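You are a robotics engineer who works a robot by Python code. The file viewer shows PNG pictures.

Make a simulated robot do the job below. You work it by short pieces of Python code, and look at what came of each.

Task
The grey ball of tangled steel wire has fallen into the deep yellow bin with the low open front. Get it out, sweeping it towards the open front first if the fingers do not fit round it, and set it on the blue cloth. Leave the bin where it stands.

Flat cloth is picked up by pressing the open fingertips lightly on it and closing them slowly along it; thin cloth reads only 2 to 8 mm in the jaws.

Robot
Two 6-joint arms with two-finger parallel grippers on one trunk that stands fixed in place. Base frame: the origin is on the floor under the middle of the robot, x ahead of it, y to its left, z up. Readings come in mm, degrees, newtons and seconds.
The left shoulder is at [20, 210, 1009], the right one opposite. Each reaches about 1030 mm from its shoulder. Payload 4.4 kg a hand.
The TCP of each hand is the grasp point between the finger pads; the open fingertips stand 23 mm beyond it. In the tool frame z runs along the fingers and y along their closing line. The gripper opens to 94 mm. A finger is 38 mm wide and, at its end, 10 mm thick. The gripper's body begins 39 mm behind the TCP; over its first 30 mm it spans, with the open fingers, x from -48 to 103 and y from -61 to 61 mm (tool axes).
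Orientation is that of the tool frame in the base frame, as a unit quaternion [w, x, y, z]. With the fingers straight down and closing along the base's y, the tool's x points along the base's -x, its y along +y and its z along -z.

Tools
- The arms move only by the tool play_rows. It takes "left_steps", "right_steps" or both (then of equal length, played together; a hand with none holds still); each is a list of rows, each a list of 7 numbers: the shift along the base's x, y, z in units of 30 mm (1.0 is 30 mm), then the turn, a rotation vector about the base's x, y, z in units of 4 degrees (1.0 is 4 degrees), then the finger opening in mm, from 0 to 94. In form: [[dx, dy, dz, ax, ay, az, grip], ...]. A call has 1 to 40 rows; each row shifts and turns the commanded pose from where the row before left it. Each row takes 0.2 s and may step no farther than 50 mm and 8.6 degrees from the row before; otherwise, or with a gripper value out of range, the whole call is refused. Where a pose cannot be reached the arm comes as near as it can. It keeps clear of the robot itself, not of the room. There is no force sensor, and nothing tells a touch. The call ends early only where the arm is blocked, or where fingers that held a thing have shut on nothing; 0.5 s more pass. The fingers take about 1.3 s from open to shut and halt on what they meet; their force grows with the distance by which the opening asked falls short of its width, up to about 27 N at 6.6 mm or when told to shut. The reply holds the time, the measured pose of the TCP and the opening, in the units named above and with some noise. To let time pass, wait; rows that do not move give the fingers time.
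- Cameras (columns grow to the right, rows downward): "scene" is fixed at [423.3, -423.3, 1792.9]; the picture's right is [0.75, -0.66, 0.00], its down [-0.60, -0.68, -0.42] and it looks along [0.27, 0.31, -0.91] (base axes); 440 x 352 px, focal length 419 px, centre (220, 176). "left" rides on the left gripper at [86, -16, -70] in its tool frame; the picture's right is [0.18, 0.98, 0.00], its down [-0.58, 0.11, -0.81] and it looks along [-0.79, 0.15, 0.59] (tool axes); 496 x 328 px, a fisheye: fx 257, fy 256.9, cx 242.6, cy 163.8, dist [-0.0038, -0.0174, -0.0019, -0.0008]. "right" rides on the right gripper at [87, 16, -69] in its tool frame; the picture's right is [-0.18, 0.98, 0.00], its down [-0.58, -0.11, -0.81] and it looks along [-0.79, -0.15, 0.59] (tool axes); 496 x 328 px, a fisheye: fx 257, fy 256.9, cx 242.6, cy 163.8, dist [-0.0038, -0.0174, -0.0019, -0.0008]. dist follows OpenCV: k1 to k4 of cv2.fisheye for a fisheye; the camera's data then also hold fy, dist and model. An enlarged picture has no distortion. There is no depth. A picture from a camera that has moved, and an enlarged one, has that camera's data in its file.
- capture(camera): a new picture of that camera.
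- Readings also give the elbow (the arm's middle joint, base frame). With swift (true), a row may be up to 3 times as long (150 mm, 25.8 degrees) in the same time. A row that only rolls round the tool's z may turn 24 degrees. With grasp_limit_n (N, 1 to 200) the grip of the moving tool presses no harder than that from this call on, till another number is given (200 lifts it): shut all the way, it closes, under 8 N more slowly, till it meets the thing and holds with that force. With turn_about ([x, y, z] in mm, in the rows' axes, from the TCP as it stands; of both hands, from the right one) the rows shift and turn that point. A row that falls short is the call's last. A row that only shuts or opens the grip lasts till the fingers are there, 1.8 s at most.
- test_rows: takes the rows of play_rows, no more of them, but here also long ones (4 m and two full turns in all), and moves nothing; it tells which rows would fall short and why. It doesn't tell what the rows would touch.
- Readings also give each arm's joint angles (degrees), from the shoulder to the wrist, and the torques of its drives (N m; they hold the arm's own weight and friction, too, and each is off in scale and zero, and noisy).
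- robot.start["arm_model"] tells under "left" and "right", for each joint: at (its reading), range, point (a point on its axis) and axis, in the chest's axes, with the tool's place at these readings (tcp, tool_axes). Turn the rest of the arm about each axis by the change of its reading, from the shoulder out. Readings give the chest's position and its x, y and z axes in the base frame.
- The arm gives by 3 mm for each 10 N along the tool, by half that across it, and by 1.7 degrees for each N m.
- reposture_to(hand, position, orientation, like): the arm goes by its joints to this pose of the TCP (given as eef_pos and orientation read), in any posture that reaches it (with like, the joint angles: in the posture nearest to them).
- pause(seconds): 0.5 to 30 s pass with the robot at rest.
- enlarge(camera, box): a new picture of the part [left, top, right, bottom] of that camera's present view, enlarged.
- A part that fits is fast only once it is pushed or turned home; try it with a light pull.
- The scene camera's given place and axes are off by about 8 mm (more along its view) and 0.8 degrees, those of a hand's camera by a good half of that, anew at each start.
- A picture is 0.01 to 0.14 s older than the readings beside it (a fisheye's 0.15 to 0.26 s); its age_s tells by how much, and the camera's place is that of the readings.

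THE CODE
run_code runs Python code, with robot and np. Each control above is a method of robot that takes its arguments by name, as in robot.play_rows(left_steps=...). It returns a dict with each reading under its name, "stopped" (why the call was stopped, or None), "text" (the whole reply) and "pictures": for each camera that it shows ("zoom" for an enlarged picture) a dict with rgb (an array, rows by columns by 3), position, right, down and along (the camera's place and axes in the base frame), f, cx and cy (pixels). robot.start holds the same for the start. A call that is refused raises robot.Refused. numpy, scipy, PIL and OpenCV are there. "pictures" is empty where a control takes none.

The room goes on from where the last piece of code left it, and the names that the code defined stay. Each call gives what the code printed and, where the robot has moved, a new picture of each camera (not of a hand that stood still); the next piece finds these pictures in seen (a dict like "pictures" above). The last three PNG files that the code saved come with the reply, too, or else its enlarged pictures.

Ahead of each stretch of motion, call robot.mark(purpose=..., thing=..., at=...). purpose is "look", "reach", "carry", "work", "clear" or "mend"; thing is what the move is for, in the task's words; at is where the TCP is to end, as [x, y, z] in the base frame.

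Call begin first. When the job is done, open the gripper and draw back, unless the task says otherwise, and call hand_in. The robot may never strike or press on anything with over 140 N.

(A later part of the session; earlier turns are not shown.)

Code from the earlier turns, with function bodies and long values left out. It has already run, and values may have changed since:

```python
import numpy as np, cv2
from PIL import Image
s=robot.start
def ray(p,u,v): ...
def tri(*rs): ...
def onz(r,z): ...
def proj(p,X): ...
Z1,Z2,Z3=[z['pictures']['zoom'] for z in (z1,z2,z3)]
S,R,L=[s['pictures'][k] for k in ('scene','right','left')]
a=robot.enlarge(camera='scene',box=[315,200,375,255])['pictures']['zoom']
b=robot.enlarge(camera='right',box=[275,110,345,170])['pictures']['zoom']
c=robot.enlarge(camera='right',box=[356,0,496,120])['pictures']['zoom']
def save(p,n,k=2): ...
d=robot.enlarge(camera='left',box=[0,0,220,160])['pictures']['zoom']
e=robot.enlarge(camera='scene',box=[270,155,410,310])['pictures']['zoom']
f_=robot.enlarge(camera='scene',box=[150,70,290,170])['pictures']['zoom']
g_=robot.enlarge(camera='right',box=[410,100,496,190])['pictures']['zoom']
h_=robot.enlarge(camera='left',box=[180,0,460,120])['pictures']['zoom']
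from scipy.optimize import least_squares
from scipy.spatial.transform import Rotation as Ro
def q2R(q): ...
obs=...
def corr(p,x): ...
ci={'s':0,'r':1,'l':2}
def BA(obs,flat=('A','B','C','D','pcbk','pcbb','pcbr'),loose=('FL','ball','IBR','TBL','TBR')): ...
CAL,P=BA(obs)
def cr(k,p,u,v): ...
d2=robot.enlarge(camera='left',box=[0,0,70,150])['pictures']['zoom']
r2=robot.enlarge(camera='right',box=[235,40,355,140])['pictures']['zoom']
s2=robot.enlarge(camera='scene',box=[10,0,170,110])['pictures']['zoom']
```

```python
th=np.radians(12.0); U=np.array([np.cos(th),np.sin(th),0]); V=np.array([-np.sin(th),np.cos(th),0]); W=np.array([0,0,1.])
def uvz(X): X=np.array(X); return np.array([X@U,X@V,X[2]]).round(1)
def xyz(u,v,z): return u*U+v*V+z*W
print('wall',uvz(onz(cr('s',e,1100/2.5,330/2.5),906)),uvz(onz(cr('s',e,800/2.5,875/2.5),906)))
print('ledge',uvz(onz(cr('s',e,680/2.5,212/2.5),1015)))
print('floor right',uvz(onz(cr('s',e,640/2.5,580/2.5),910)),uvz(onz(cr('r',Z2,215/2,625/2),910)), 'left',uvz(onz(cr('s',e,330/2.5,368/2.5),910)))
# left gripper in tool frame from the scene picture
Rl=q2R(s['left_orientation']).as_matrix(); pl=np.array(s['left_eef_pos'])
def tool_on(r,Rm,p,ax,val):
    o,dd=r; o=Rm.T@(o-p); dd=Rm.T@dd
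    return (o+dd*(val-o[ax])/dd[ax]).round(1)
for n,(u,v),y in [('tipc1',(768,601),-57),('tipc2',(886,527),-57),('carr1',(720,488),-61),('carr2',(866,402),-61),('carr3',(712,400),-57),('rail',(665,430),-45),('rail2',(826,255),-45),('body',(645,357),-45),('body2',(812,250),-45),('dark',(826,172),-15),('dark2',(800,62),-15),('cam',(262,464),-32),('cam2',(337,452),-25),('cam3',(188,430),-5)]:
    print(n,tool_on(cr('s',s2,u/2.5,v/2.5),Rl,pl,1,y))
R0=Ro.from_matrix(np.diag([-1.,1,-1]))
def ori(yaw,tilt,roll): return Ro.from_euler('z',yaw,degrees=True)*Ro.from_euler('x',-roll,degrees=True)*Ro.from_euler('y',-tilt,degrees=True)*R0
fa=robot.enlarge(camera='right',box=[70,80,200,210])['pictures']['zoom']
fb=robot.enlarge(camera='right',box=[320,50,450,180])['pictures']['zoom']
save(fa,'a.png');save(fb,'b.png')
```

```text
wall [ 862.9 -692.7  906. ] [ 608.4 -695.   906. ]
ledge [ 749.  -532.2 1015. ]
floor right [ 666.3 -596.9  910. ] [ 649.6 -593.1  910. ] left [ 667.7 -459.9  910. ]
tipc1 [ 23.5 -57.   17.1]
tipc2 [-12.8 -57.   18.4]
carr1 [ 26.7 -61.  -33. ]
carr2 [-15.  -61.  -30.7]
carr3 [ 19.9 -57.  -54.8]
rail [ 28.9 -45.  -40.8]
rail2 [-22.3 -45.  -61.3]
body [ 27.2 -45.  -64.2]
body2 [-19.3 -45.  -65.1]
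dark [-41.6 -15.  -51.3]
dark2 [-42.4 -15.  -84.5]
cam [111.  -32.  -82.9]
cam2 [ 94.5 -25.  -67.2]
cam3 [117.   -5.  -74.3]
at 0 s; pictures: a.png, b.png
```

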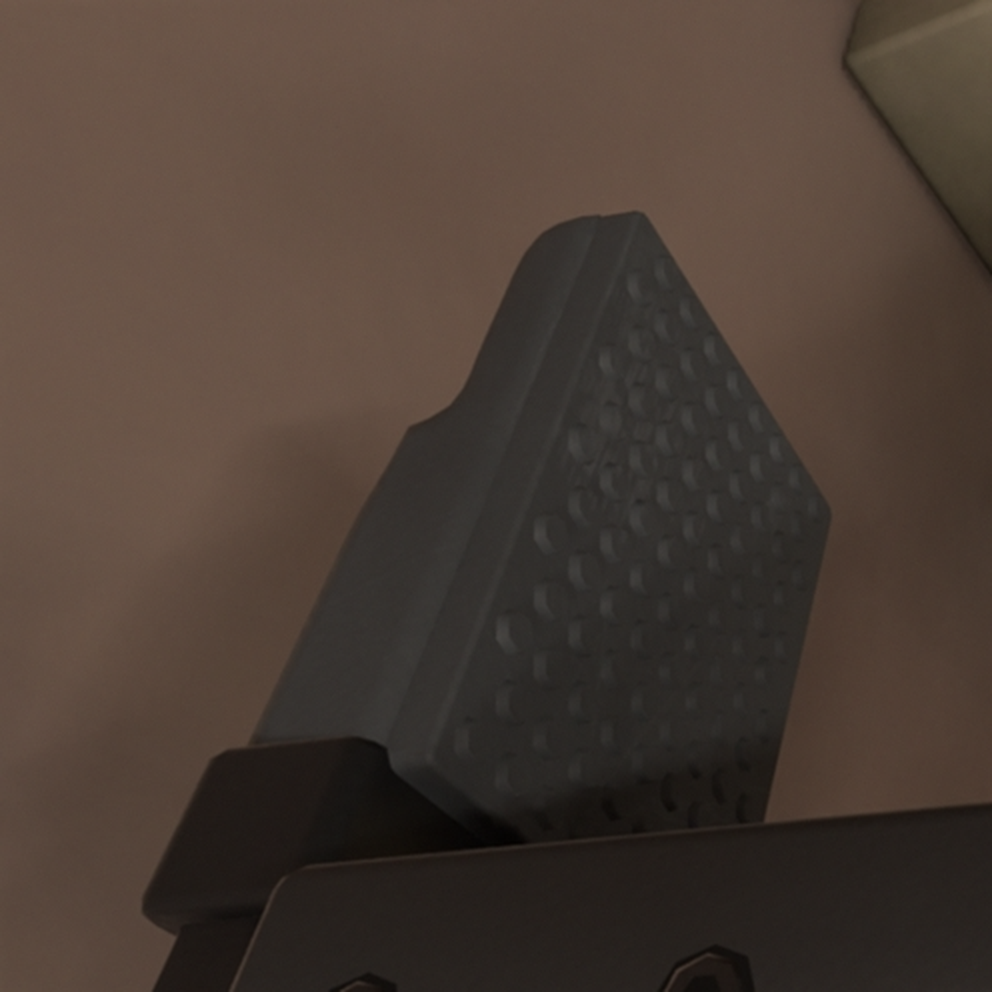

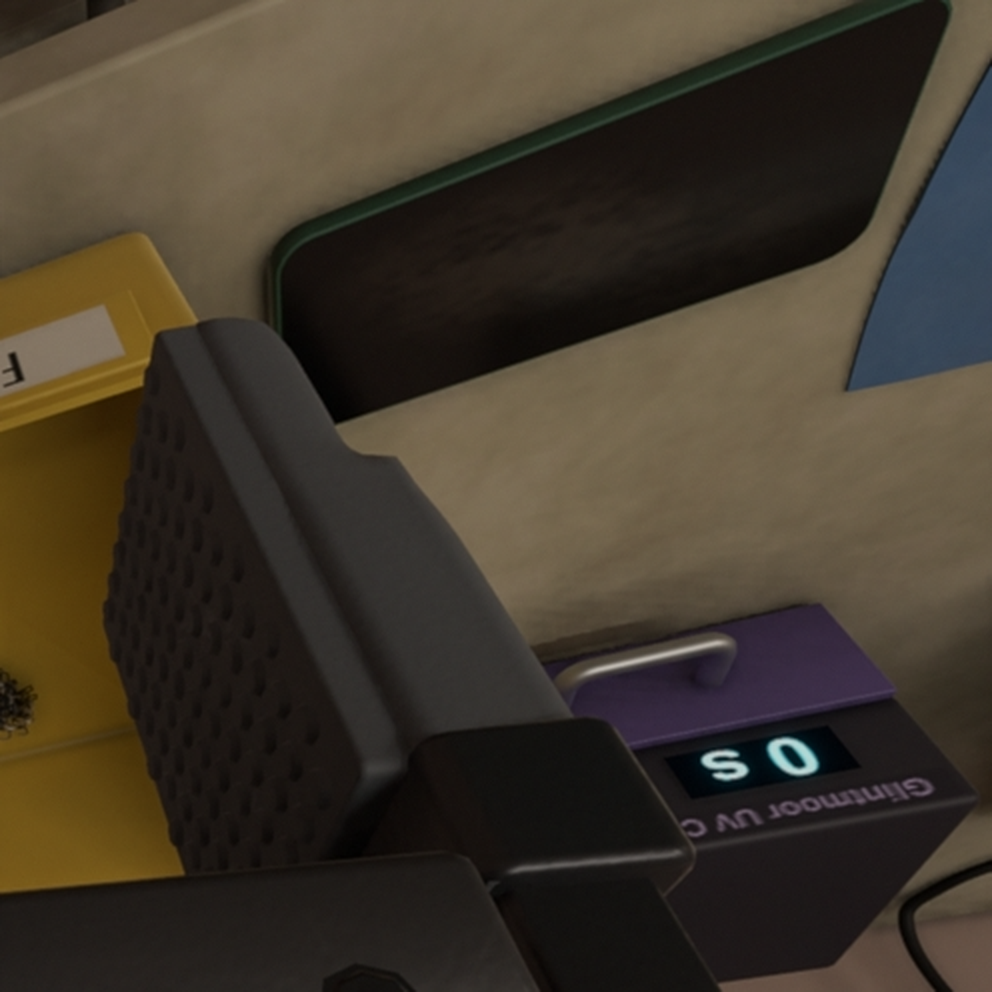

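```python
Rr=q2R(s['right_orientation']).as_matrix(); pr=np.array(s['right_eef_pos'])
fobs=[(fa,642,211,-46.9),(fa,832,512,-46.9),(fa,432,768,-46.9),(fb,158,331,46.9),(fb,103,610,46.9),(fb,364,776,46.9)]
for p,u,v,y in fobs:
    print(tool_on(ray(p,u/2,v/2),Rr,pr,1,y),tool_on(cr('r',p,u/2,v/2),Rr,pr,1,y))
for p,u,v in [(fa,530,245),(fa,408,428),(fa,362,505),(fa,212,757),(fa,142,905),(fb,285,340),(fb,397,458),(fb,448,522),(fb,605,720),(fb,693,850)]:
    print('outer',tool_on(ray(p,u/2,v/2),Rr,pr,0,18),tool_on(cr('r',p,u/2,v/2),Rr,pr,0,18))
def rows_from(p0,R0_,poses,grips):
    rows=[];p=np.array(p0,float);Rc=R0_
    for (pn,Rn),g in zip(poses,grips):
        rows.append([*((pn-p)/30),*(np.degrees((Rn*Rc.inv()).as_rotvec())/4),float(g)]);p=pn;Rc=Rn
    return [[float(x) for x in r] for r in rows]
def ease(n): t=np.arange(1,n+1)/n; return t*t*(3-2*t)
def bez(pts,t):
    pts=[np.array(p,float) for p in pts]
    while len(pts)>1: pts=[a_*(1-t)+b_*t for a_,b_ in zip(pts,pts[1:])]
    return pts[0]
def path(p0,Ra,ctrl,Rb,n,g0,g1):
    rv=(Rb*Ra.inv()).as_rotvec(); ts=ease(n)
    return rows_from(p0,Ra,[(bez([p0]+list(ctrl),t),Ro.from_rotvec(rv*t)*Ra) for t in ts],[g1]*n)
Rg=ori(12,8,1.5); zt=Rg.as_matrix()[:,2]
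G=xyz(700,-540,937); H=G-zt*128
print(H,uvz(H))
rows=path(pr,q2R(s['right_orientation']),[H-zt*80,H],Rg,12,94,94)
print(robot.test_rows(right_steps=rows+path(H,Rg,[G],Rg,6,94,94))['text'])
```

```text
[ 17.5 -46.9  35.5] [ 18.5 -46.9  29.7]
[-22.6 -46.9  36. ] [-20.9 -46.9  29.9]
[ 17.5 -46.9 -19.8] [ 18.7 -46.9 -24.9]
[33.7 46.9 11.8] [31.8 46.9  9.9]
[ 4.2 46.9 12.4] [ 1.2 46.9 10.6]
[ 32.9  46.9 -30.3] [ 30.9  46.9 -33.5]
outer [ 18.  -56.2  32.6] [ 18.  -57.2  28.3]
outer [ 18.  -60.   11.8] [ 18.  -61.    7.5]
outer [ 18.  -60.9   4.1] [ 18.  -62.   -0.2]
outer [ 18.  -63.4 -17.4] [ 18.  -64.6 -21.7]
outer [ 18.  -63.3 -28. ] [ 18.  -64.5 -32.3]
outer [18.  65.7 30.8] [18.  64.6 25.9]
outer [18.  68.7 12. ] [18.  67.5  7.3]
outer [18.  69.4  3.6] [18.  68.2 -1.1]
outer [ 18.   71.  -17.4] [ 18.   69.9 -22.1]
outer [ 18.   71.1 -28.2] [ 18.   70.  -32.8]
[ 778.86089917 -383.11975837 1063.71087726] [ 682.2 -536.7 1063.7]
every row is in reach
at 0 s; pictures: scene
```

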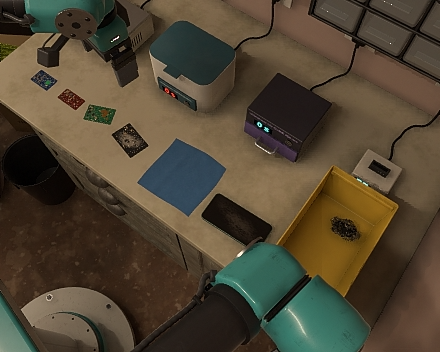

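```python
la=robot.enlarge(camera='left',box=[40,60,170,190])['pictures']['zoom']
lb=robot.enlarge(camera='left',box=[300,90,430,220])['pictures']['zoom']
save(la,'a.png');save(lb,'b.png')
```

```text
at 0 s; pictures: a.png, b.png
```

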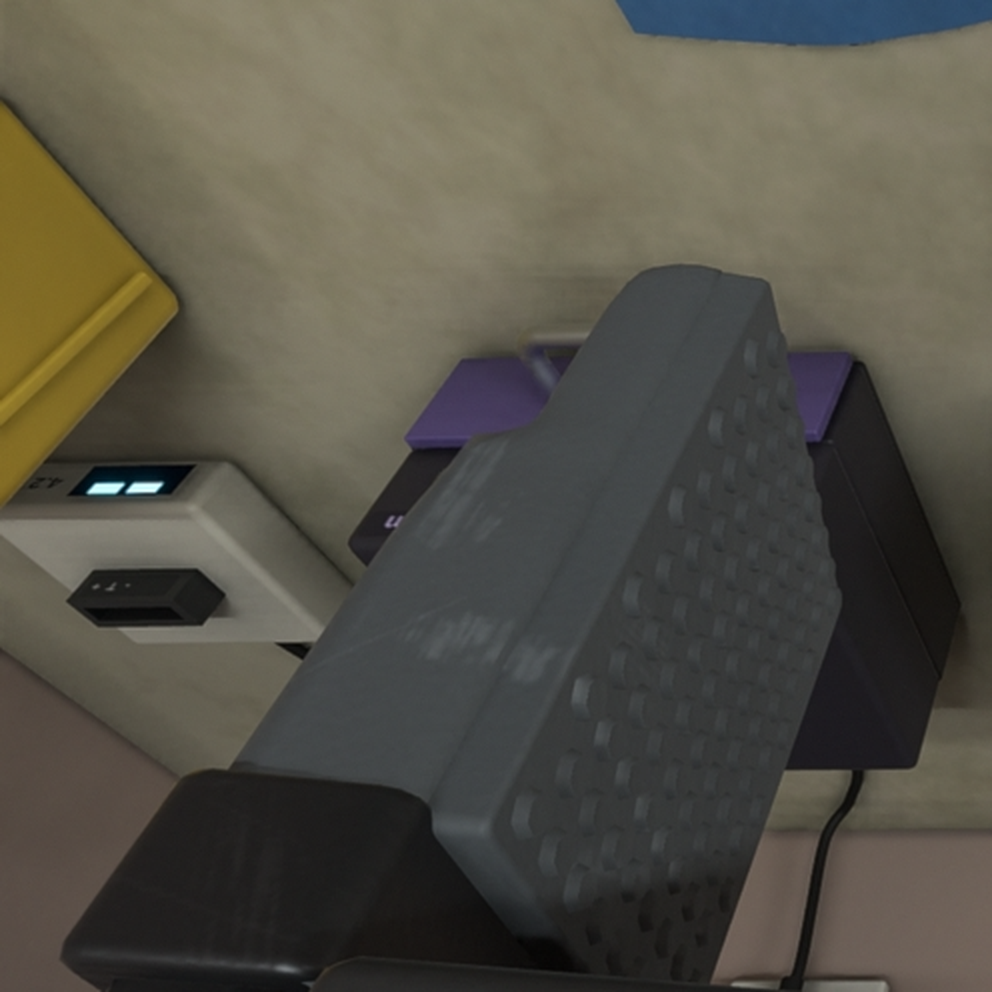

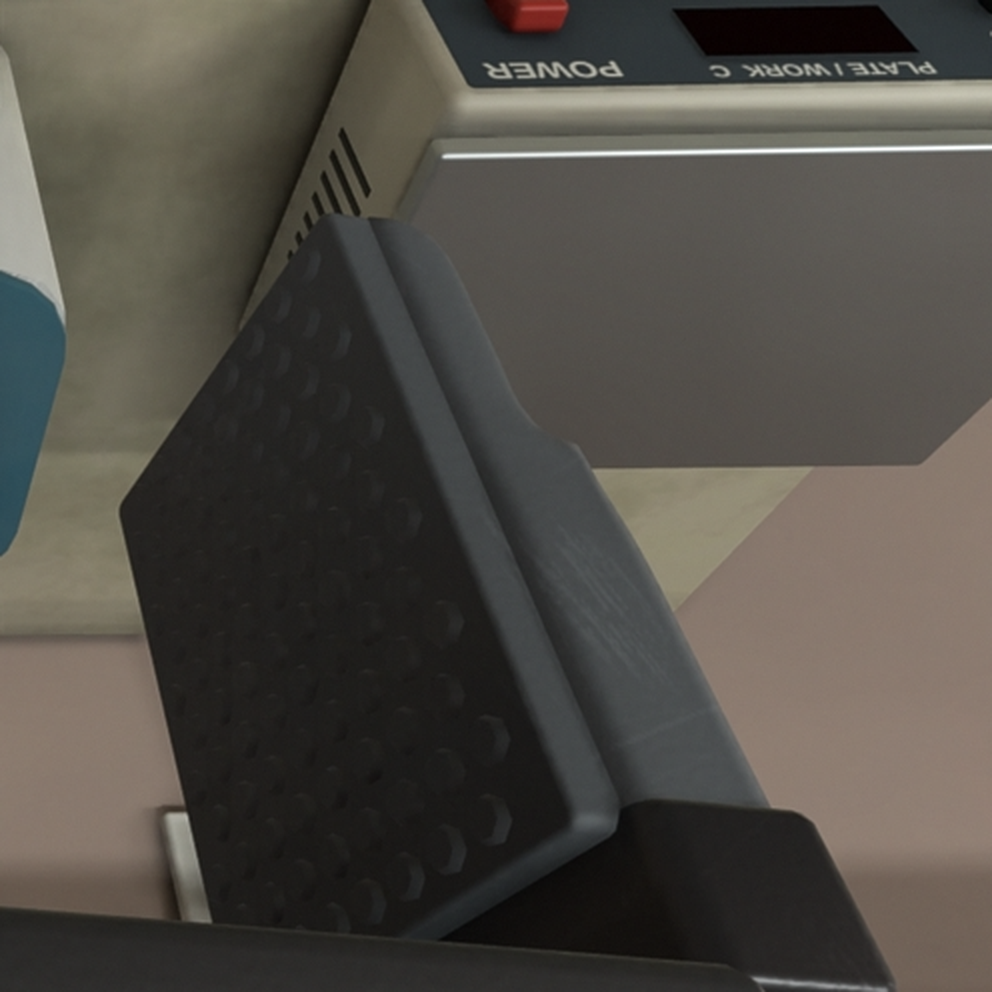

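```python
# finger corner observations: cam, pic,u,v, sx, sy, tip?
FO=[('r',fa,642,211,1,-1,1),('r',fa,832,512,-1,-1,1),('r',fa,432,768,1,-1,0),('r',fb,158,331,1,1,1),('r',fb,103,610,-1,1,1),('r',fb,364,776,1,1,0),
('l',la,768,281,1,-1,1),('l',la,841,598,-1,-1,1),('l',la,488,836,1,-1,0),('l',lb,326,212,1,1,1),('l',lb,119,510,-1,1,1),('l',lb,574,828,1,1,0)]
TP={'r':(Rr,pr),'l':(Rl,pl)}
def BA2(obs,flat=('A','B','C','D','pcbk','pcbb','pcbr'),loose=('FL','ball','IBR','TBL','TBR')):
    names=list(obs)
    X0=[tri(*[ray(p,u,v) for _,p,u,v in obs[n]])[0] for n in names]
    N=19+3*len(names)
    def res(x,show=False):
        r=list(x[:18]/np.array([5,5,8,.5,.5,.5]+[3,3,4.5,.3,.3,.3]*2))
        for i,n in enumerate(names):
            X=x[19+3*i:22+3*i]
            for k,p,u,v in obs[n]:
                o,dd=ray(corr(p,x[6*ci[k]:6*ci[k]+6]),u,v)
                r+=list(np.cross(X-o,dd)/(2 if n in loose else 0.8))
            if n in flat: r.append((X[2]-x[18])/1.0)
        hw,hy,zt_,zb=x[N:N+4]
        r+=[(hw-18.5)/1,(hy-47.5)/.5,(zt_-22.7)/.5,(zb+26)/10]
        for k,p,u,v,sx,sy,tip in FO:
            Rm,pp=TP[k]; X=pp+Rm@np.array([sx*hw,sy*hy,zt_ if tip else zb])
            o,dd=ray(corr(p,x[6*ci[k]:6*ci[k]+6]),u/2,v/2)
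            r+=list(np.cross(X-o,dd)/0.3)
            if show: print(round(np.linalg.norm(np.cross(X-o,dd)),2),end=' ')
        for (u,v),sx in [((768,601),1),((886,527),-1)]:
            X=pl+Rl@np.array([sx*18,-55.5,21.5]); o,dd=ray(corr(s2,x[:6]),u/2.5,v/2.5)
            r+=list(np.cross(X-o,dd)/1.3)
        return np.array(r)
    x0=np.concatenate([np.zeros(18),[900],np.ravel(X0),[18.5,47.5,23,-26]])
    sol=least_squares(res,x0); res(sol.x,True)
    cov=np.linalg.inv(sol.jac.T@sol.jac); sd=np.sqrt(np.diag(cov))
    print('cost',sol.cost,'z',sol.x[18],sd[18],sol.x[N:]); print(sol.x[:18].reshape(3,6).round(2))
    P={}
    for i,n in enumerate(names):
        P[n]=sol.x[19+3*i:22+3*i]; print(n,P[n].round(1),uvz(P[n]),sd[19+3*i:22+3*i].round(1))
    return sol.x[:18].reshape(3,6),P
CAL,P=BA2(obs)
for p,u,v in [(fa,530,245),(fa,408,428),(fa,362,505),(fa,212,757),(fa,142,905),(fb,285,340),(fb,397,458),(fb,448,522),(fb,605,720),(fb,693,850)]:
    print('outer',tool_on(cr('r',p,u/2,v/2),Rr,pr,0,19))
```

```text
0.11 0.56 0.18 0.15 1.03 0.21 0.29 0.22 0.06 0.28 0.53 0.15 cost 27.90264783392245 z 900.986379818262 1.6891509609405193 [ 18.22441804  47.75774568  22.74426312 -28.90275032]
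[[-5.240e+00  4.600e-01  2.070e+00  2.400e-01  1.700e-01  1.000e-02]
 [-3.700e+00  7.750e+00  4.000e-01 -1.000e-02 -3.300e-01  4.000e-02]
 [ 1.220e+00 -2.190e+00  1.212e+01  7.000e-02 -2.600e-01 -1.900e-01]]
A [679.7  33.7 901.6] [ 671.8 -108.3  901.6] [1.4 1.1 1.8]
B [ 716.1 -108.9  900.8] [ 677.9 -255.4  900.8] [1.5 1.  1.7]
C [ 573.5 -142.   900.2] [ 531.4 -258.2  900.2] [1.2 0.9 1.7]
D [537.1   1.1 901.2] [ 525.6 -110.5  901.2] [1.2 0.9 1.8]
TBL [ 844.2 -290.  1023.9] [ 765.5 -459.2 1023.9] [2.8 2.1 3.1]
TBR [ 875.4 -434.  1022.4] [ 766.  -606.5 1022.4] [3.2 2.5 3.3]
IBR [ 866.6 -429.4  905.5] [ 758.4 -600.2  905.5] [5.  1.8 5.6]
FL [ 621.7 -339.5  900.2] [ 537.5 -461.3  900.2] [2.2 1.9 3. ]
ball [ 812.  -392.9  911.1] [ 712.6 -553.2  911.1] [4.6 1.8 5.7]
uv0 [827.8 -97.6 965.4] [ 789.4 -267.5  965.4] [2.2 1.5 2.4]
uvc [823.1 -59.7 992.9] [ 792.7 -229.6  992.9] [2.1 1.6 2.3]
uvb [945.5 -33.5 994.4] [ 917.9 -229.4  994.4] [2.9 1.8 2.7]
go [754.1  81.5 922.5] [754.5 -77.1 922.5] [1.7 1.2 2.1]
us0 [742.1 144.8 923.7] [756.  -12.7 923.7] [1.7 1.4 2.3]
pcbk [590.8 103.8 901.1] [599.5 -21.3 901.1] [1.3 1.1 1.9]
pcbb [529.  397.5 900.9] [600.1 278.8 900.9] [1.5 2.4 2. ]
pcbr [550.1 300.4 901. ] [600.5 179.4 901. ] [1.4 1.9 2. ]
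outer [ 19.  -56.2  19.4]
outer [ 19.  -59.6   0.1]
outer [ 19.  -60.5  -7.1]
outer [ 19.  -62.8 -27.1]
outer [ 19.  -62.6 -37. ]
outer [19.  56.9 17.2]
outer [19.  59.6 -0. ]
outer [19.  60.3 -7.8]
outer [ 19.   61.9 -27.2]
outer [ 19.   62.  -37.1]
at 0 s; pictures: none, as the robot has not moved
```

```python
Rg=ori(12,8,2); zt=Rg.as_matrix()[:,2]
G=xyz(708,-544,932); H=G-zt*128
robot.mark(purpose='reach',thing='grey ball of tangled steel wire',at=[float(x) for x in G.round()])
rows=path(pr,q2R(s['right_orientation']),[H-zt*80,H],Rg,12,94,86)
m1=robot.play_rows(right_steps=rows); print(m1['text'])
k1=robot.capture(camera='right')['pictures']['right']
print(proj(k1,P['ball']))
h1=robot.enlarge(camera='right',box=[130,0,350,190])['pictures']['zoom']
h2=robot.enlarge(camera='right',box=[175,0,295,90])['pictures']['zoom']
save(h1,'a.png');save(h2,'b.png')
```

```text
t: 2.9
left_eef_pos: [604.2, 80.6, 1216.2]
left_orientation: [0.0, 0.001, 1.0, 0.0]
left_opening: 94.1
left_joint angles: [-29.5, 29.2, 0.0, 81.2, -17.6, 80.2, 34.2]
left_joint torques: [-9.46, -23.33, -0.76, -11.06, -0.96, 0.1, -0.01]
left_elbow: [252.2, 219.0, 1417.5]
right_eef_pos: [787.7, -383.8, 1057.0]
right_orientation: [0.071, -0.105, 0.992, -0.008]
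right_opening: 86.0
right_joint angles: [1.6, 46.7, 0.0, 56.7, -21.1, 68.7, -8.9]
right_joint torques: [-14.91, -52.32, -0.33, -7.44, -1.42, -0.16, -0.41]
right_elbow: [390.6, -316.2, 1281.0]
right joints allow a turn about the tool's z of: [180.0, -160.0]
chest position: [0.7, -0.4, 1008.0]
chest axes: [[1.0, -0.0001, 0.0], [0.0001, 1.0, 0.0], [0.0, 0.0, 1.0]]
[[231.31669866  25.37629628]]
at 3 s; pictures: scene, right, a.png, b.png
```

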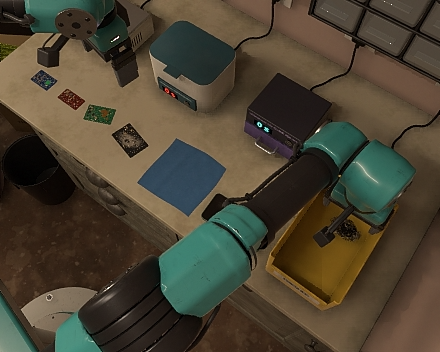

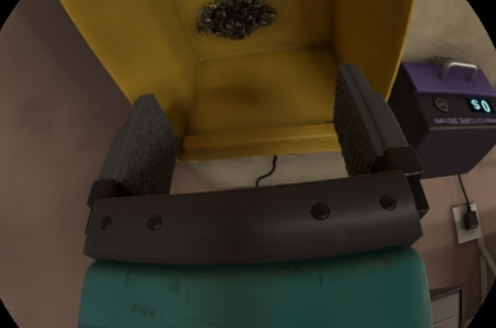

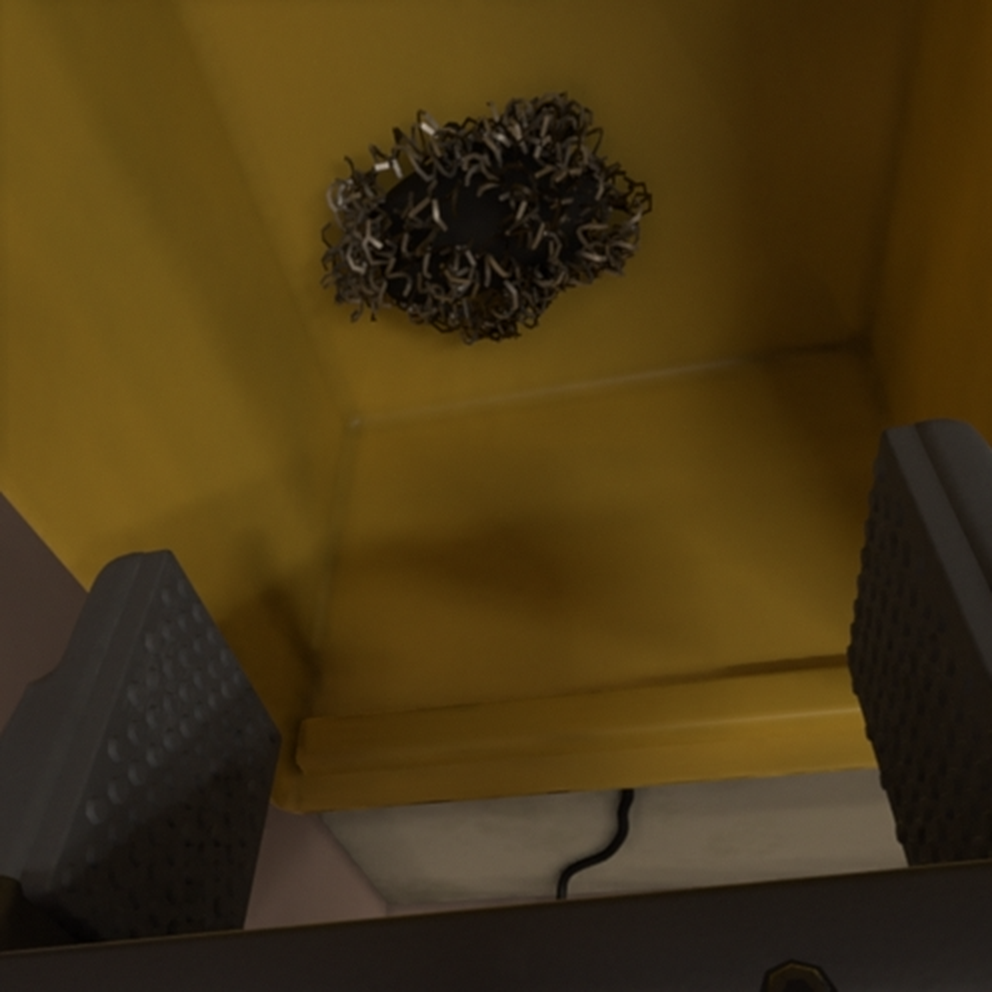

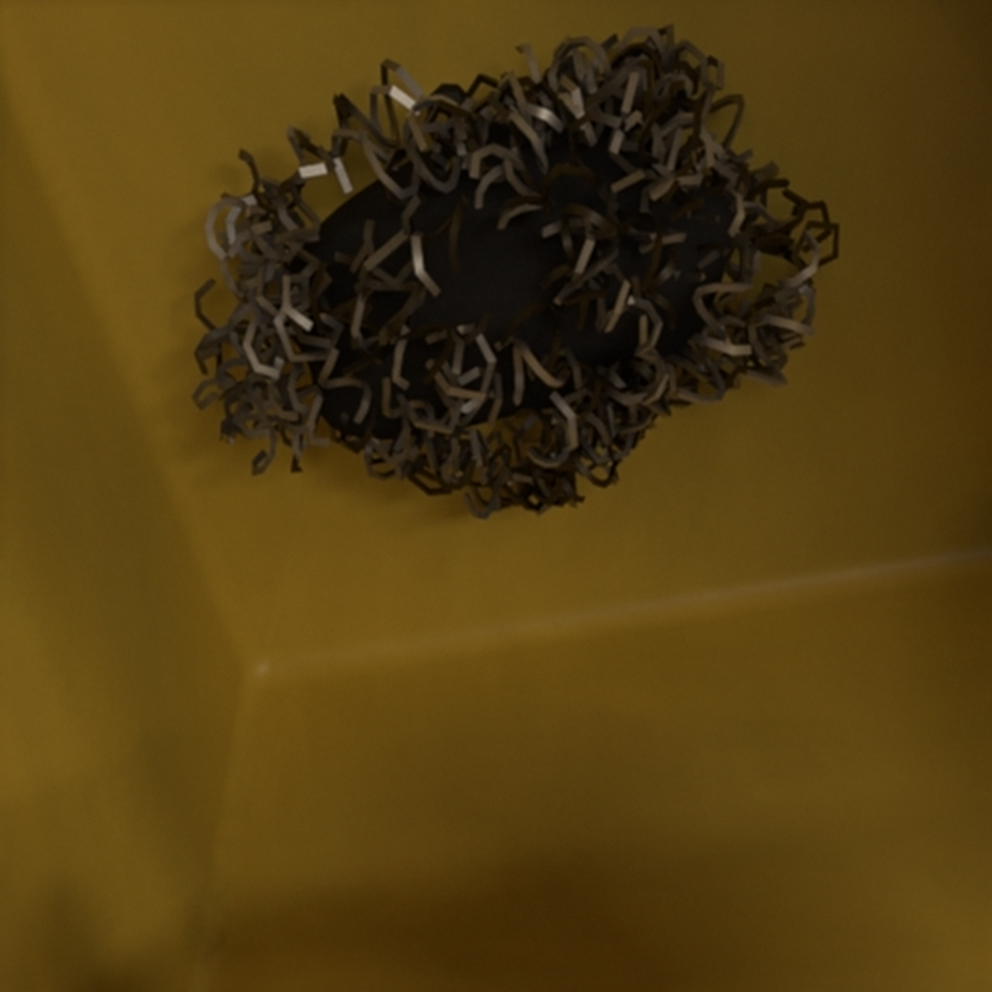

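```python
h3=robot.enlarge(camera='right',box=[390,40,496,160])['pictures']['zoom']
h4=robot.enlarge(camera='right',box=[50,0,230,170])['pictures']['zoom']
s3=robot.enlarge(camera='scene',box=[255,170,425,320])['pictures']['zoom']
def save2(p,n,k=2,gain=1.8):
    im=Image.fromarray(np.clip(np.array(p['rgb'])*gain,0,255).astype(np.uint8)); im.resize((int(im.width*k),int(im.height*k)),Image.LANCZOS).save(n)
save2(h3,'a.png');save2(h4,'b.png');save2(s3,'c.png',2.5,1.5)
```

```text
at 3 s; pictures: a.png, b.png, c.png
```

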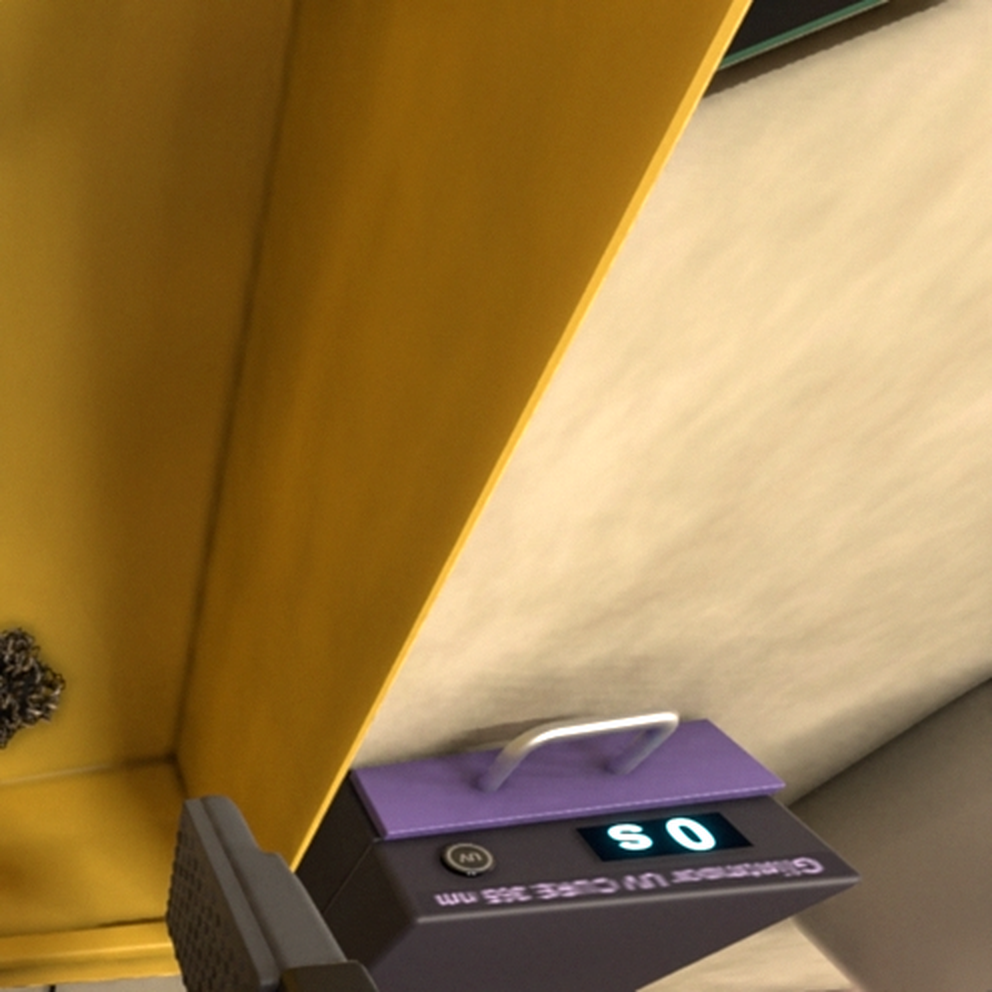

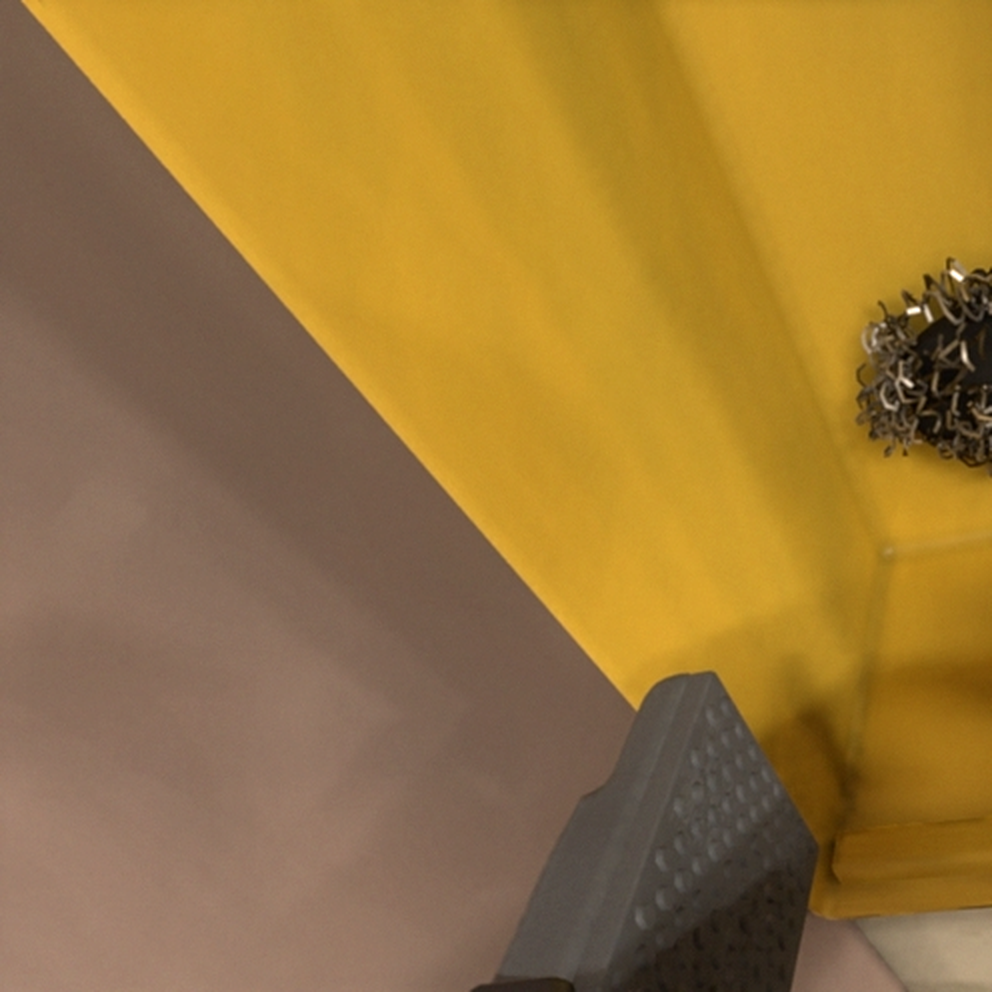

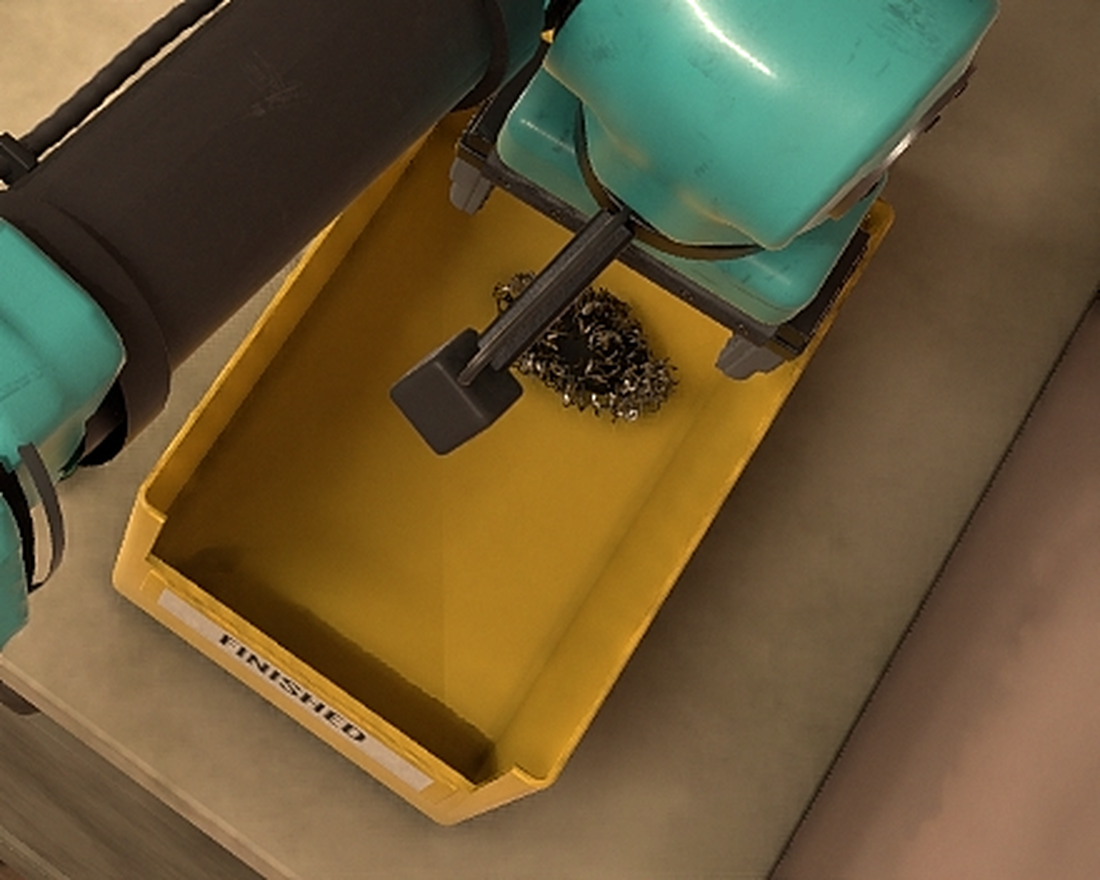

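```python
obs['uv0'].append(('r',h3,692/2,834/2))
obs['uvc'].append(('r',h3,858/2,880/2))
obs['IBR']=[('s',a,806/2,325/2),('r',b,207/2,748/2),('r',h2,262/2,668/2)]
obs['ball'].append(('r',h2,500/2,270/2))
obs['TBR'].append(('r',h1,280/2,806/2))
obs['lab1']=[('s',s3,167/2.5,589/2.5),('r',r2,824/2,345/2)]
obs['lab2']=[('s',s3,434/2.5,777/2.5),('r',r2,199/2,556/2)]
obs['TFRin']=[('s',s3,516/2.5,769/2.5),('r',r2,152/2,838/2)]
CAL,P=BA2(obs)
zr=1022.5; zf=903.5
def oz(k,p,u,v,z,sc=2): return uvz(onz(cr(k,p,u/sc,v/sc),z))
print('right rim outer',oz('r',h4,22,0,zr),oz('r',h4,635,710,zr),'scene',oz('s',s3,700,553,zr,2.5))
print('left rim outer/inner',oz('r',h3,752,0,zr),oz('r',h3,733,0,zr),oz('r',h3,298,868,zr),oz('r',h3,290,865,zr),'scene',oz('s',s3,250,333,zr,2.5))
print('floor right',oz('r',h4,662,10,zf),oz('r',h4,832,440,zf),oz('r',h2,135,395,zf))
print('floor left',oz('r',h3,293,20,zf),oz('r',h3,177,755,zf))
print('floor back',oz('r',h2,700,598,zf))
for z in (910,916):
  print('ball',z,[oz('r',h2,u,v,z) for u,v in [(195,300),(195,400),(255,470),(207,225),(835,240),(520,512),(660,30),(390,62),(500,270),(315,250),(330,420),(730,260)]])
print('ledge',[oz('r',h1,600,v,z) for v,z in [(688,1005),(740,1015),(790,zr)]])
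```

```text
0.12 0.61 0.16 0.14 1.03 0.2 0.3 0.2 0.03 0.28 0.5 0.14 cost 31.276341590011047 z 901.5886634974476 1.4642271800895317 [ 18.23787869  47.77002759  22.75361539 -28.91144073]
[[-5.68  0.27  1.72  0.18  0.18  0.1 ]
 [-3.79  7.62  0.37 -0.07 -0.28  0.02]
 [ 1.45 -2.07 12.05  0.13 -0.37 -0.2 ]]
A [679.1  33.2 902.2] [ 671.1 -108.8  902.2] [1.2 1.  1.5]
B [ 715.4 -109.4  901.5] [ 677.  -255.7  901.5] [1.3 0.9 1.5]
C [ 572.9 -142.4  900.8] [ 530.8 -258.4  900.8] [1.1 0.8 1.5]
D [5.366e+02 9.000e-01 9.018e+02] [ 525.  -110.7  901.8] [1.1 0.9 1.6]
TBL [ 843.3 -290.6 1024.3] [ 764.4 -459.6 1024.3] [2.6 1.9 3. ]
TBR [ 874.4 -435.7 1022.5] [ 764.7 -608.  1022.5] [2.8 1.6 2.5]
IBR [ 865.  -429.   906.9] [ 756.9 -599.5  906.9] [4.2 1.3 4.9]
FL [ 621.  -339.7  901.3] [ 536.8 -461.3  901.3] [2.1 1.8 2.9]
ball [ 807.6 -393.9  915.3] [ 708.  -553.2  915.3] [3.6 1.3 5.1]
uv0 [825.6 -99.1 967.6] [ 787.  -268.6  967.6] [1.3 1.3 1.5]
uvc [820.9 -61.5 995.3] [ 790.2 -230.8  995.3] [1.3 1.3 1.4]
uvb [943.7 -34.9 995.8] [ 915.8 -230.3  995.8] [2.2 1.6 2.1]
go [753.3  80.7 923.2] [753.6 -77.7 923.2] [1.4 1.1 1.7]
us0 [741.4 143.9 924.5] [755.1 -13.4 924.5] [1.4 1.3 1.9]
pcbk [590.4 103.4 901.7] [598.9 -21.6 901.7] [1.2 1.  1.7]
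pcbb [529.1 396.6 901.5] [600.  278.  901.5] [1.4 2.2 1.8]
pcbr [550.  299.6 901.7] [600.2 178.7 901.7] [1.3 1.7 1.8]
lab1 [ 618.8 -359.4  960.8] [ 530.5 -480.2  960.8] [1.8 1.  3. ]
lab2 [ 641.5 -461.5  959.5] [ 531.6 -584.8  959.5] [2.1 0.8 3.4]
TFRin [ 644.7 -472.6 1023.8] [ 532.3 -596.4 1023.8] [2.  0.8 2.6]
right rim outer [ 608.7 -610.4 1022.5] [ 692.8 -610.8 1022.5] scene [ 624.4 -609.8 1022.5]
left rim outer/inner [ 605.7 -459.1 1022.5] [ 605.5 -460.6 1022.5] [ 714.1 -457.5 1022.5] [ 712.4 -460.2 1022.5] scene [ 600.9 -457.3 1022.5]
floor right [ 643.4 -602.8  903.5] [ 724.4 -603.9  903.5] [ 718.9 -602.8  903.5]
floor left [ 599.9 -465.7  903.5] [ 760.1 -463.5  903.5]
floor back [ 759.6 -537.5  903.5]
ball 910 [array([ 706.1, -589.4,  910. ]), array([ 717. , -593.7,  910. ]), array([ 726.8, -589.5,  910. ]), array([ 698.7, -585.2,  910. ]), array([ 713. , -517.1,  910. ]), array([ 738.3, -558.2,  910. ]), array([ 689.6, -533.5,  910. ]), array([ 687.4, -561.1,  910. ]), array([ 709.2, -554.4,  910. ]), array([ 703.4, -574.3,  910. ]), array([ 722.4, -578.4,  910. ]), array([ 712.9, -528.8,  910. ])]
ball 916 [array([ 703. , -587.6,  916. ]), array([ 713.7, -591.7,  916. ]), array([ 723.1, -587.7,  916. ]), array([ 695.9, -583.4,  916. ]), array([ 709.6, -517.3,  916. ]), array([ 734.3, -557.2,  916. ]), array([ 687. , -533.3,  916. ]), array([ 684.8, -560.1,  916. ]), array([ 706. , -553.6,  916. ]), array([ 700.4, -572.8,  916. ]), array([ 718.9, -576.9,  916. ]), array([ 709.6, -528.7,  916. ])]
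ledge [array([ 756.5, -536.1, 1005. ]), array([ 761.2, -536.9, 1015. ]), array([ 769.4, -538. , 1022.5])]
at 3 s; pictures: none, as the robot has not moved
```

```python
Rg2=ori(12,5,2); zt2=Rg2.as_matrix()[:,2]
G=xyz(706,-547,932); H2=G-zt2*32
robot.mark(purpose='reach',thing='grey ball of tangled steel wire',at=[float(x) for x in G.round()])
rows=path(H,Rg,[H2-zt2*45,H2],Rg2,7,86,86)
m2=robot.play_rows(right_steps=rows); print(m2['text']); print(H2,uvz(m2['right_eef_pos']))
i1=robot.enlarge(camera='right',box=[100,0,400,220])['pictures']['zoom']
i2=robot.enlarge(camera='right',box=[100,50,240,190])['pictures']['zoom']
s4=robot.enlarge(camera='scene',box=[255,170,425,320])['pictures']['zoom']
save2(i1,'a.png');save2(i2,'b.png');save2(s4,'c.png',2.5,1.5)
```

```text
t: 4.6
left_eef_pos: [604.2, 80.6, 1216.2]
left_orientation: [0.0, 0.001, 1.0, 0.0]
left_opening: 94.1
left_joint angles: [-29.5, 29.2, 0.0, 81.2, -17.6, 80.2, 34.2]
left_joint torques: [-9.27, -23.19, -0.67, -11.01, -0.95, 0.06, -0.11]
left_elbow: [252.2, 219.0, 1417.5]
right_eef_pos: [801.3, -387.0, 963.3]
right_orientation: [0.048, -0.107, 0.993, -0.01]
right_opening: 86.0
right_joint angles: [4.1, 53.3, 0.0, 56.9, -22.4, 64.2, -8.5]
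right_joint torques: [-15.46, -55.05, -0.24, -7.17, -1.6, -0.12, -0.29]
right_elbow: [419.5, -319.9, 1232.2]
right joints allow a turn about the tool's z of: [180.0, -160.0]
chest position: [0.7, -0.4, 1008.0]
chest axes: [[1.0, 0.0, 0.0], [0.0, 1.0, 0.0], [0.0, 0.0, 1.0]]
[ 801.34055435 -387.75272356  963.85881098] [ 703.3 -545.1  963.3]
at 5 s; pictures: scene, right, a.png, b.png, c.png
```

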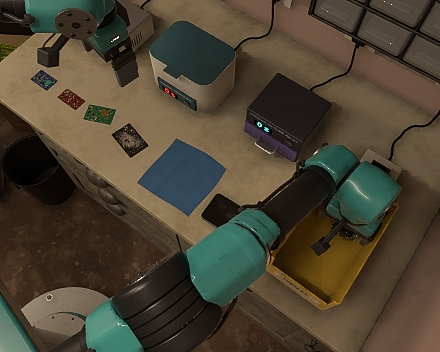

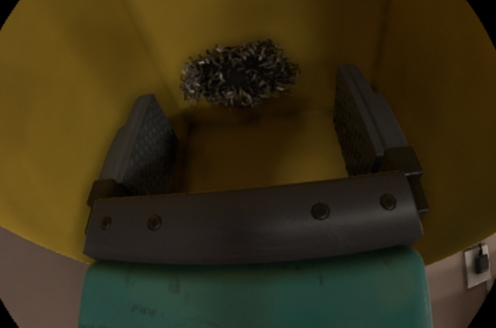

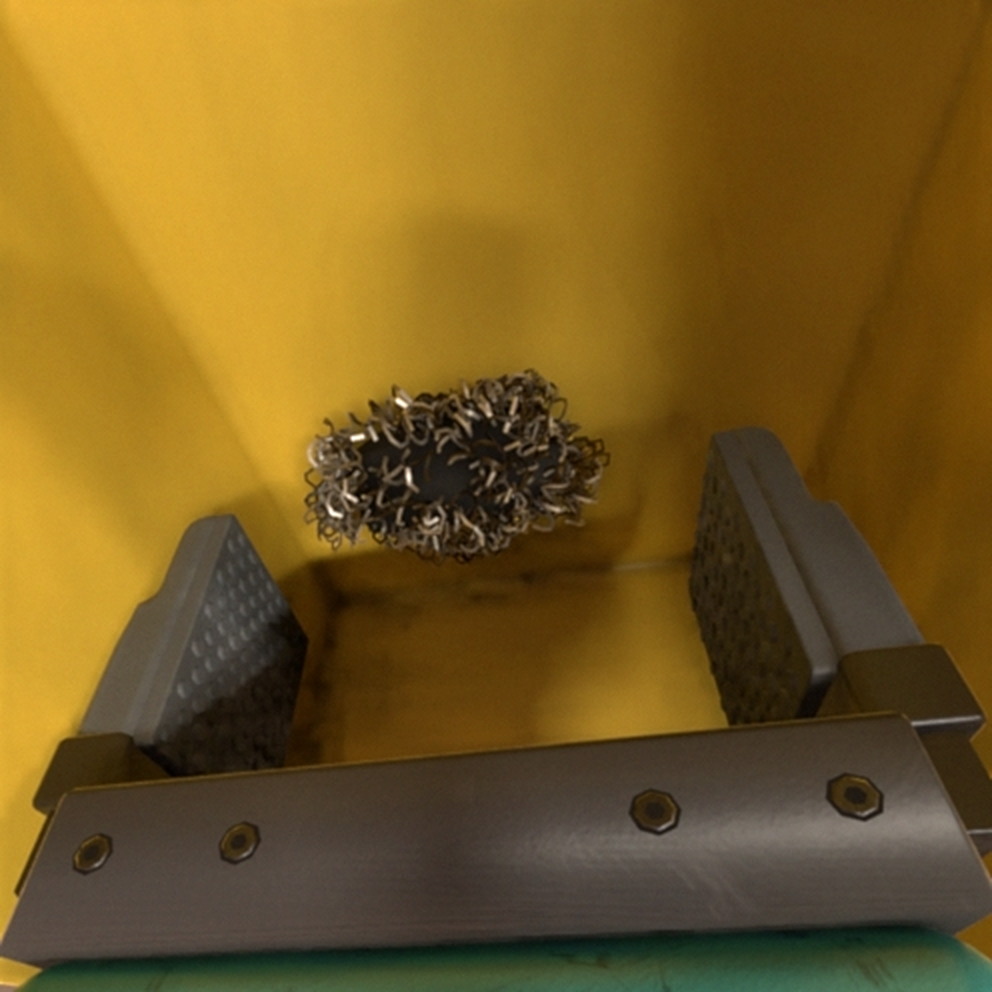

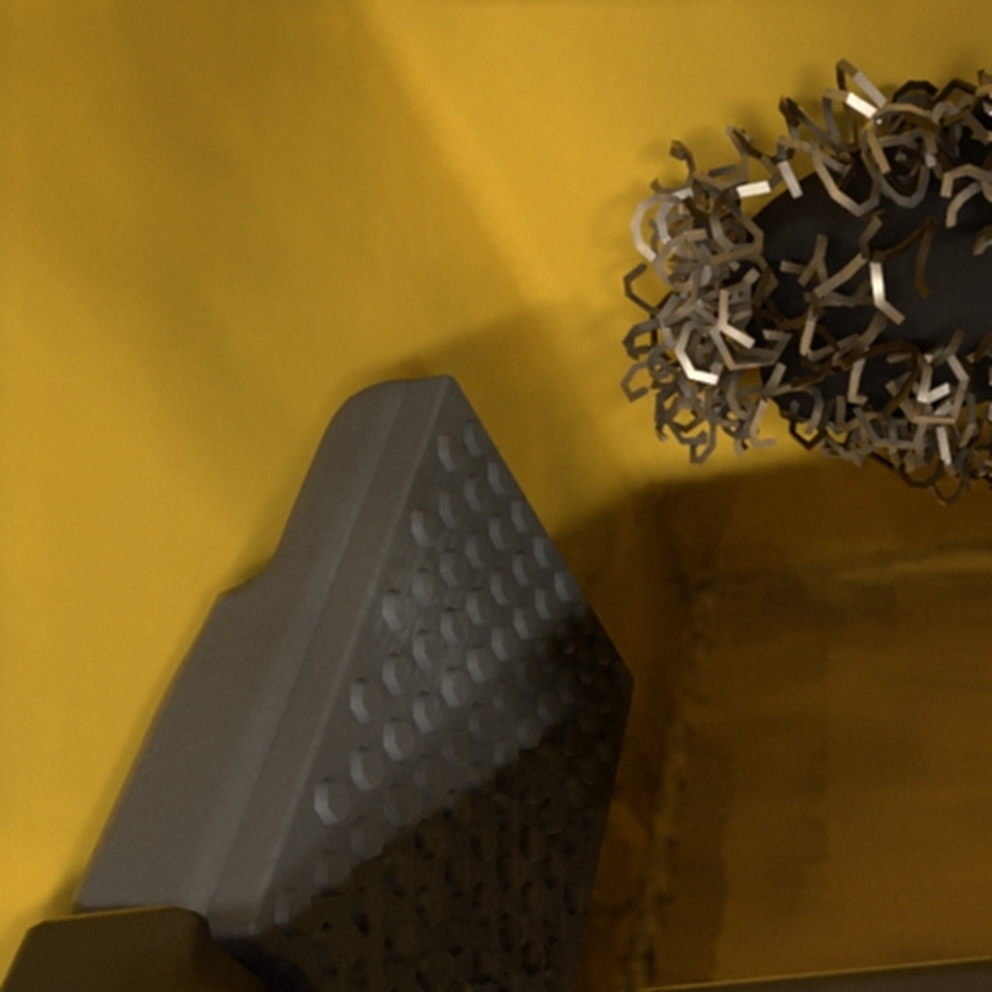

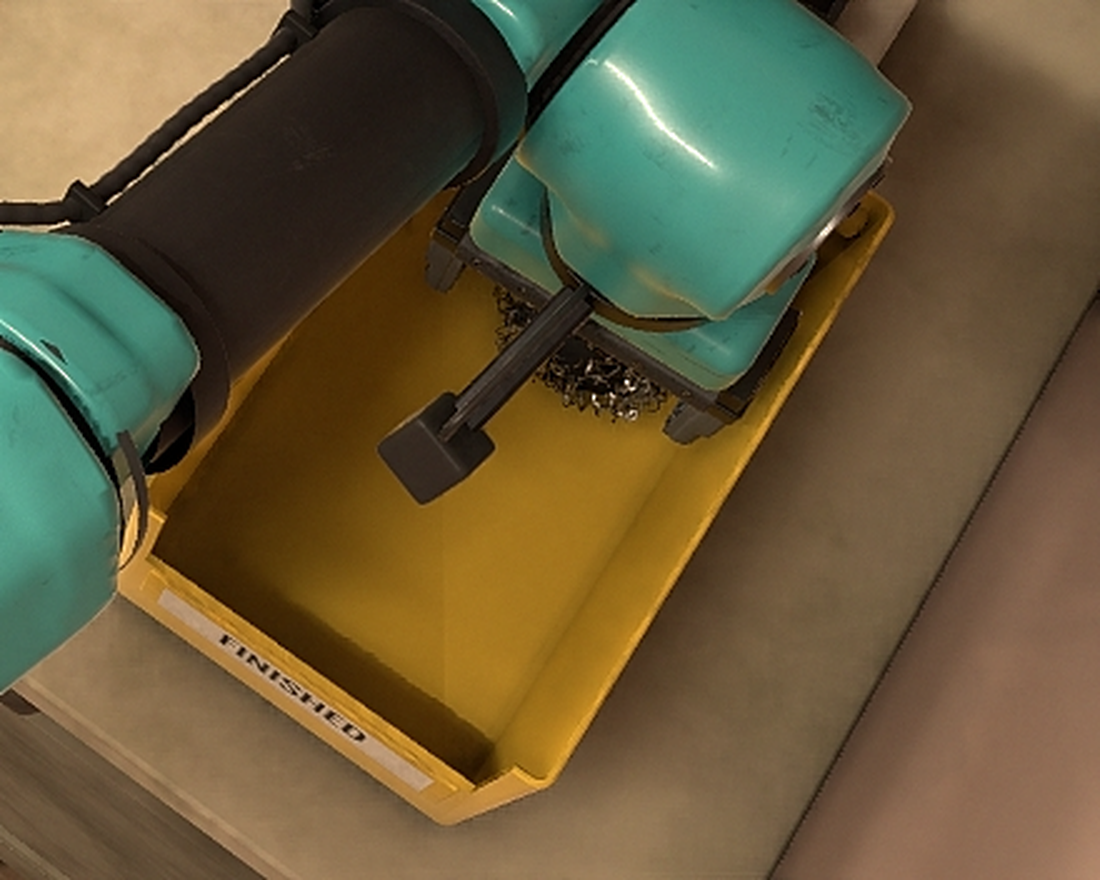

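```python
for n,(p1,p2) in dict(loop1=((197,298),(627,285)),loop2=((196,357),(627,345)),loop3=((195,397),(624,385)),loop4=((258,471),(698,460)),w=((313,171),(753,189)),top=((420,260),(878,285)),w2=((402,98),(860,104)),w3=((268,372),(705,378)),tip=((243,152),(676,145)),lo=((210,228),(635,228))).items():
    X,er=tri(cr('r',h2,p1[0]/2,p1[1]/2),cr('r',i2,p2[0]/2,p2[1]/2)); print(n,uvz(X),er)
X,er=tri(cr('r',h2,836/2,240/2),cr('r',i1,608/2,458/2)); print('left',uvz(X),er)
for z in (900,904,908):
    print(z,'R',oz('r',i1,20,40,z),oz('r',i1,190,360,z),oz('r',i2,500,240,z),oz('r',h4,832,440,z),'L',oz('r',i1,975,45,z),oz('r',i1,835,420,z),oz('r',h3,215,520,z),'B',oz('r',i1,650,567,z),oz('r',h2,700,598,z))
Rm=q2R(m2['right_orientation']).as_matrix(); pp=np.array(m2['right_eef_pos'])+(G-H2)
for t in [(19,-43,23),(-19,-43,23),(19,-53,21),(-19,-53,21),(19,-58.5,-27),(19,43,23),(19,50,23),(-48,0,-39),(-48,0,-85)]:
    print(t,uvz(pp+Rm@np.array(t)))
```

```text
loop1 [ 707.2 -590.8  906.4] [0.9, 0.9]
loop2 [ 712.  -592.5  909.6] [0.8, 0.8]
loop3 [ 715.  -593.6  912. ] [1.0, 1.0]
loop4 [ 723.1 -588.2  915.7] [0.8, 0.8]
w [ 693.5 -571.9  913.9] [0.9, 0.9]
top [ 702.1 -562.4  918. ] [0.9, 0.9]
w2 [ 692.5 -562.4  905.3] [0.8, 0.8]
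w3 [ 711.1 -582.7  917. ] [0.9, 0.9]
tip [ 695.  -581.2  903.3] [0.9, 0.9]
lo [ 698.7 -585.9  909.7] [1.0, 1.0]
left [ 717.5 -517.2  902. ] [0.5, 0.5]
900 R [ 628.8 -604.7  900. ] [ 677.9 -607.   900. ] [ 703.9 -605.5  900. ] [ 726.4 -605.1  900. ] L [ 655.1 -465.7  900. ] [ 717.7 -465.6  900. ] [ 675.  -463.4  900. ] B [ 761.7 -504.2  900. ] [ 762.2 -537.7  900. ]
904 R [ 628.4 -602.4  904. ] [ 675.8 -604.7  904. ] [ 701.  -603.2  904. ] [ 724.1 -603.7  904. ] L [ 653.8 -467.8  904. ] [ 714.5 -467.7  904. ] [ 673.5 -464.5  904. ] B [ 757.1 -505.1  904. ] [ 759.1 -537.5  904. ]
908 R [ 627.9 -600.2  908. ] [ 673.9 -602.4  908. ] [ 698.2 -600.9  908. ] [ 721.8 -602.2  908. ] L [ 652.6 -469.8  908. ] [ 711.3 -469.7  908. ] [ 672.2 -465.6  908. ] B [ 752.5 -506.   908. ] [ 756.2 -537.3  908. ]
(19, -43, 23) [ 689.5 -590.   908.1]
(-19, -43, 23) [ 727.3 -589.8  911.6]
(19, -53, 21) [ 689.4 -600.   910.4]
(-19, -53, 21) [ 727.2 -599.7  913.9]
(19, -58.5, -27) [ 684.9 -604.1  958.3]
(19, 43, 23) [ 689.2 -504.1  905.5]
(19, 50, 23) [ 689.2 -497.1  905.3]
(-48, 0, -39) [ 750.3 -544.8  974.7]
(-48, 0, -85) [ 746.  -543.4 1020.5]
at 5 s; pictures: none, as the robot has not moved
```

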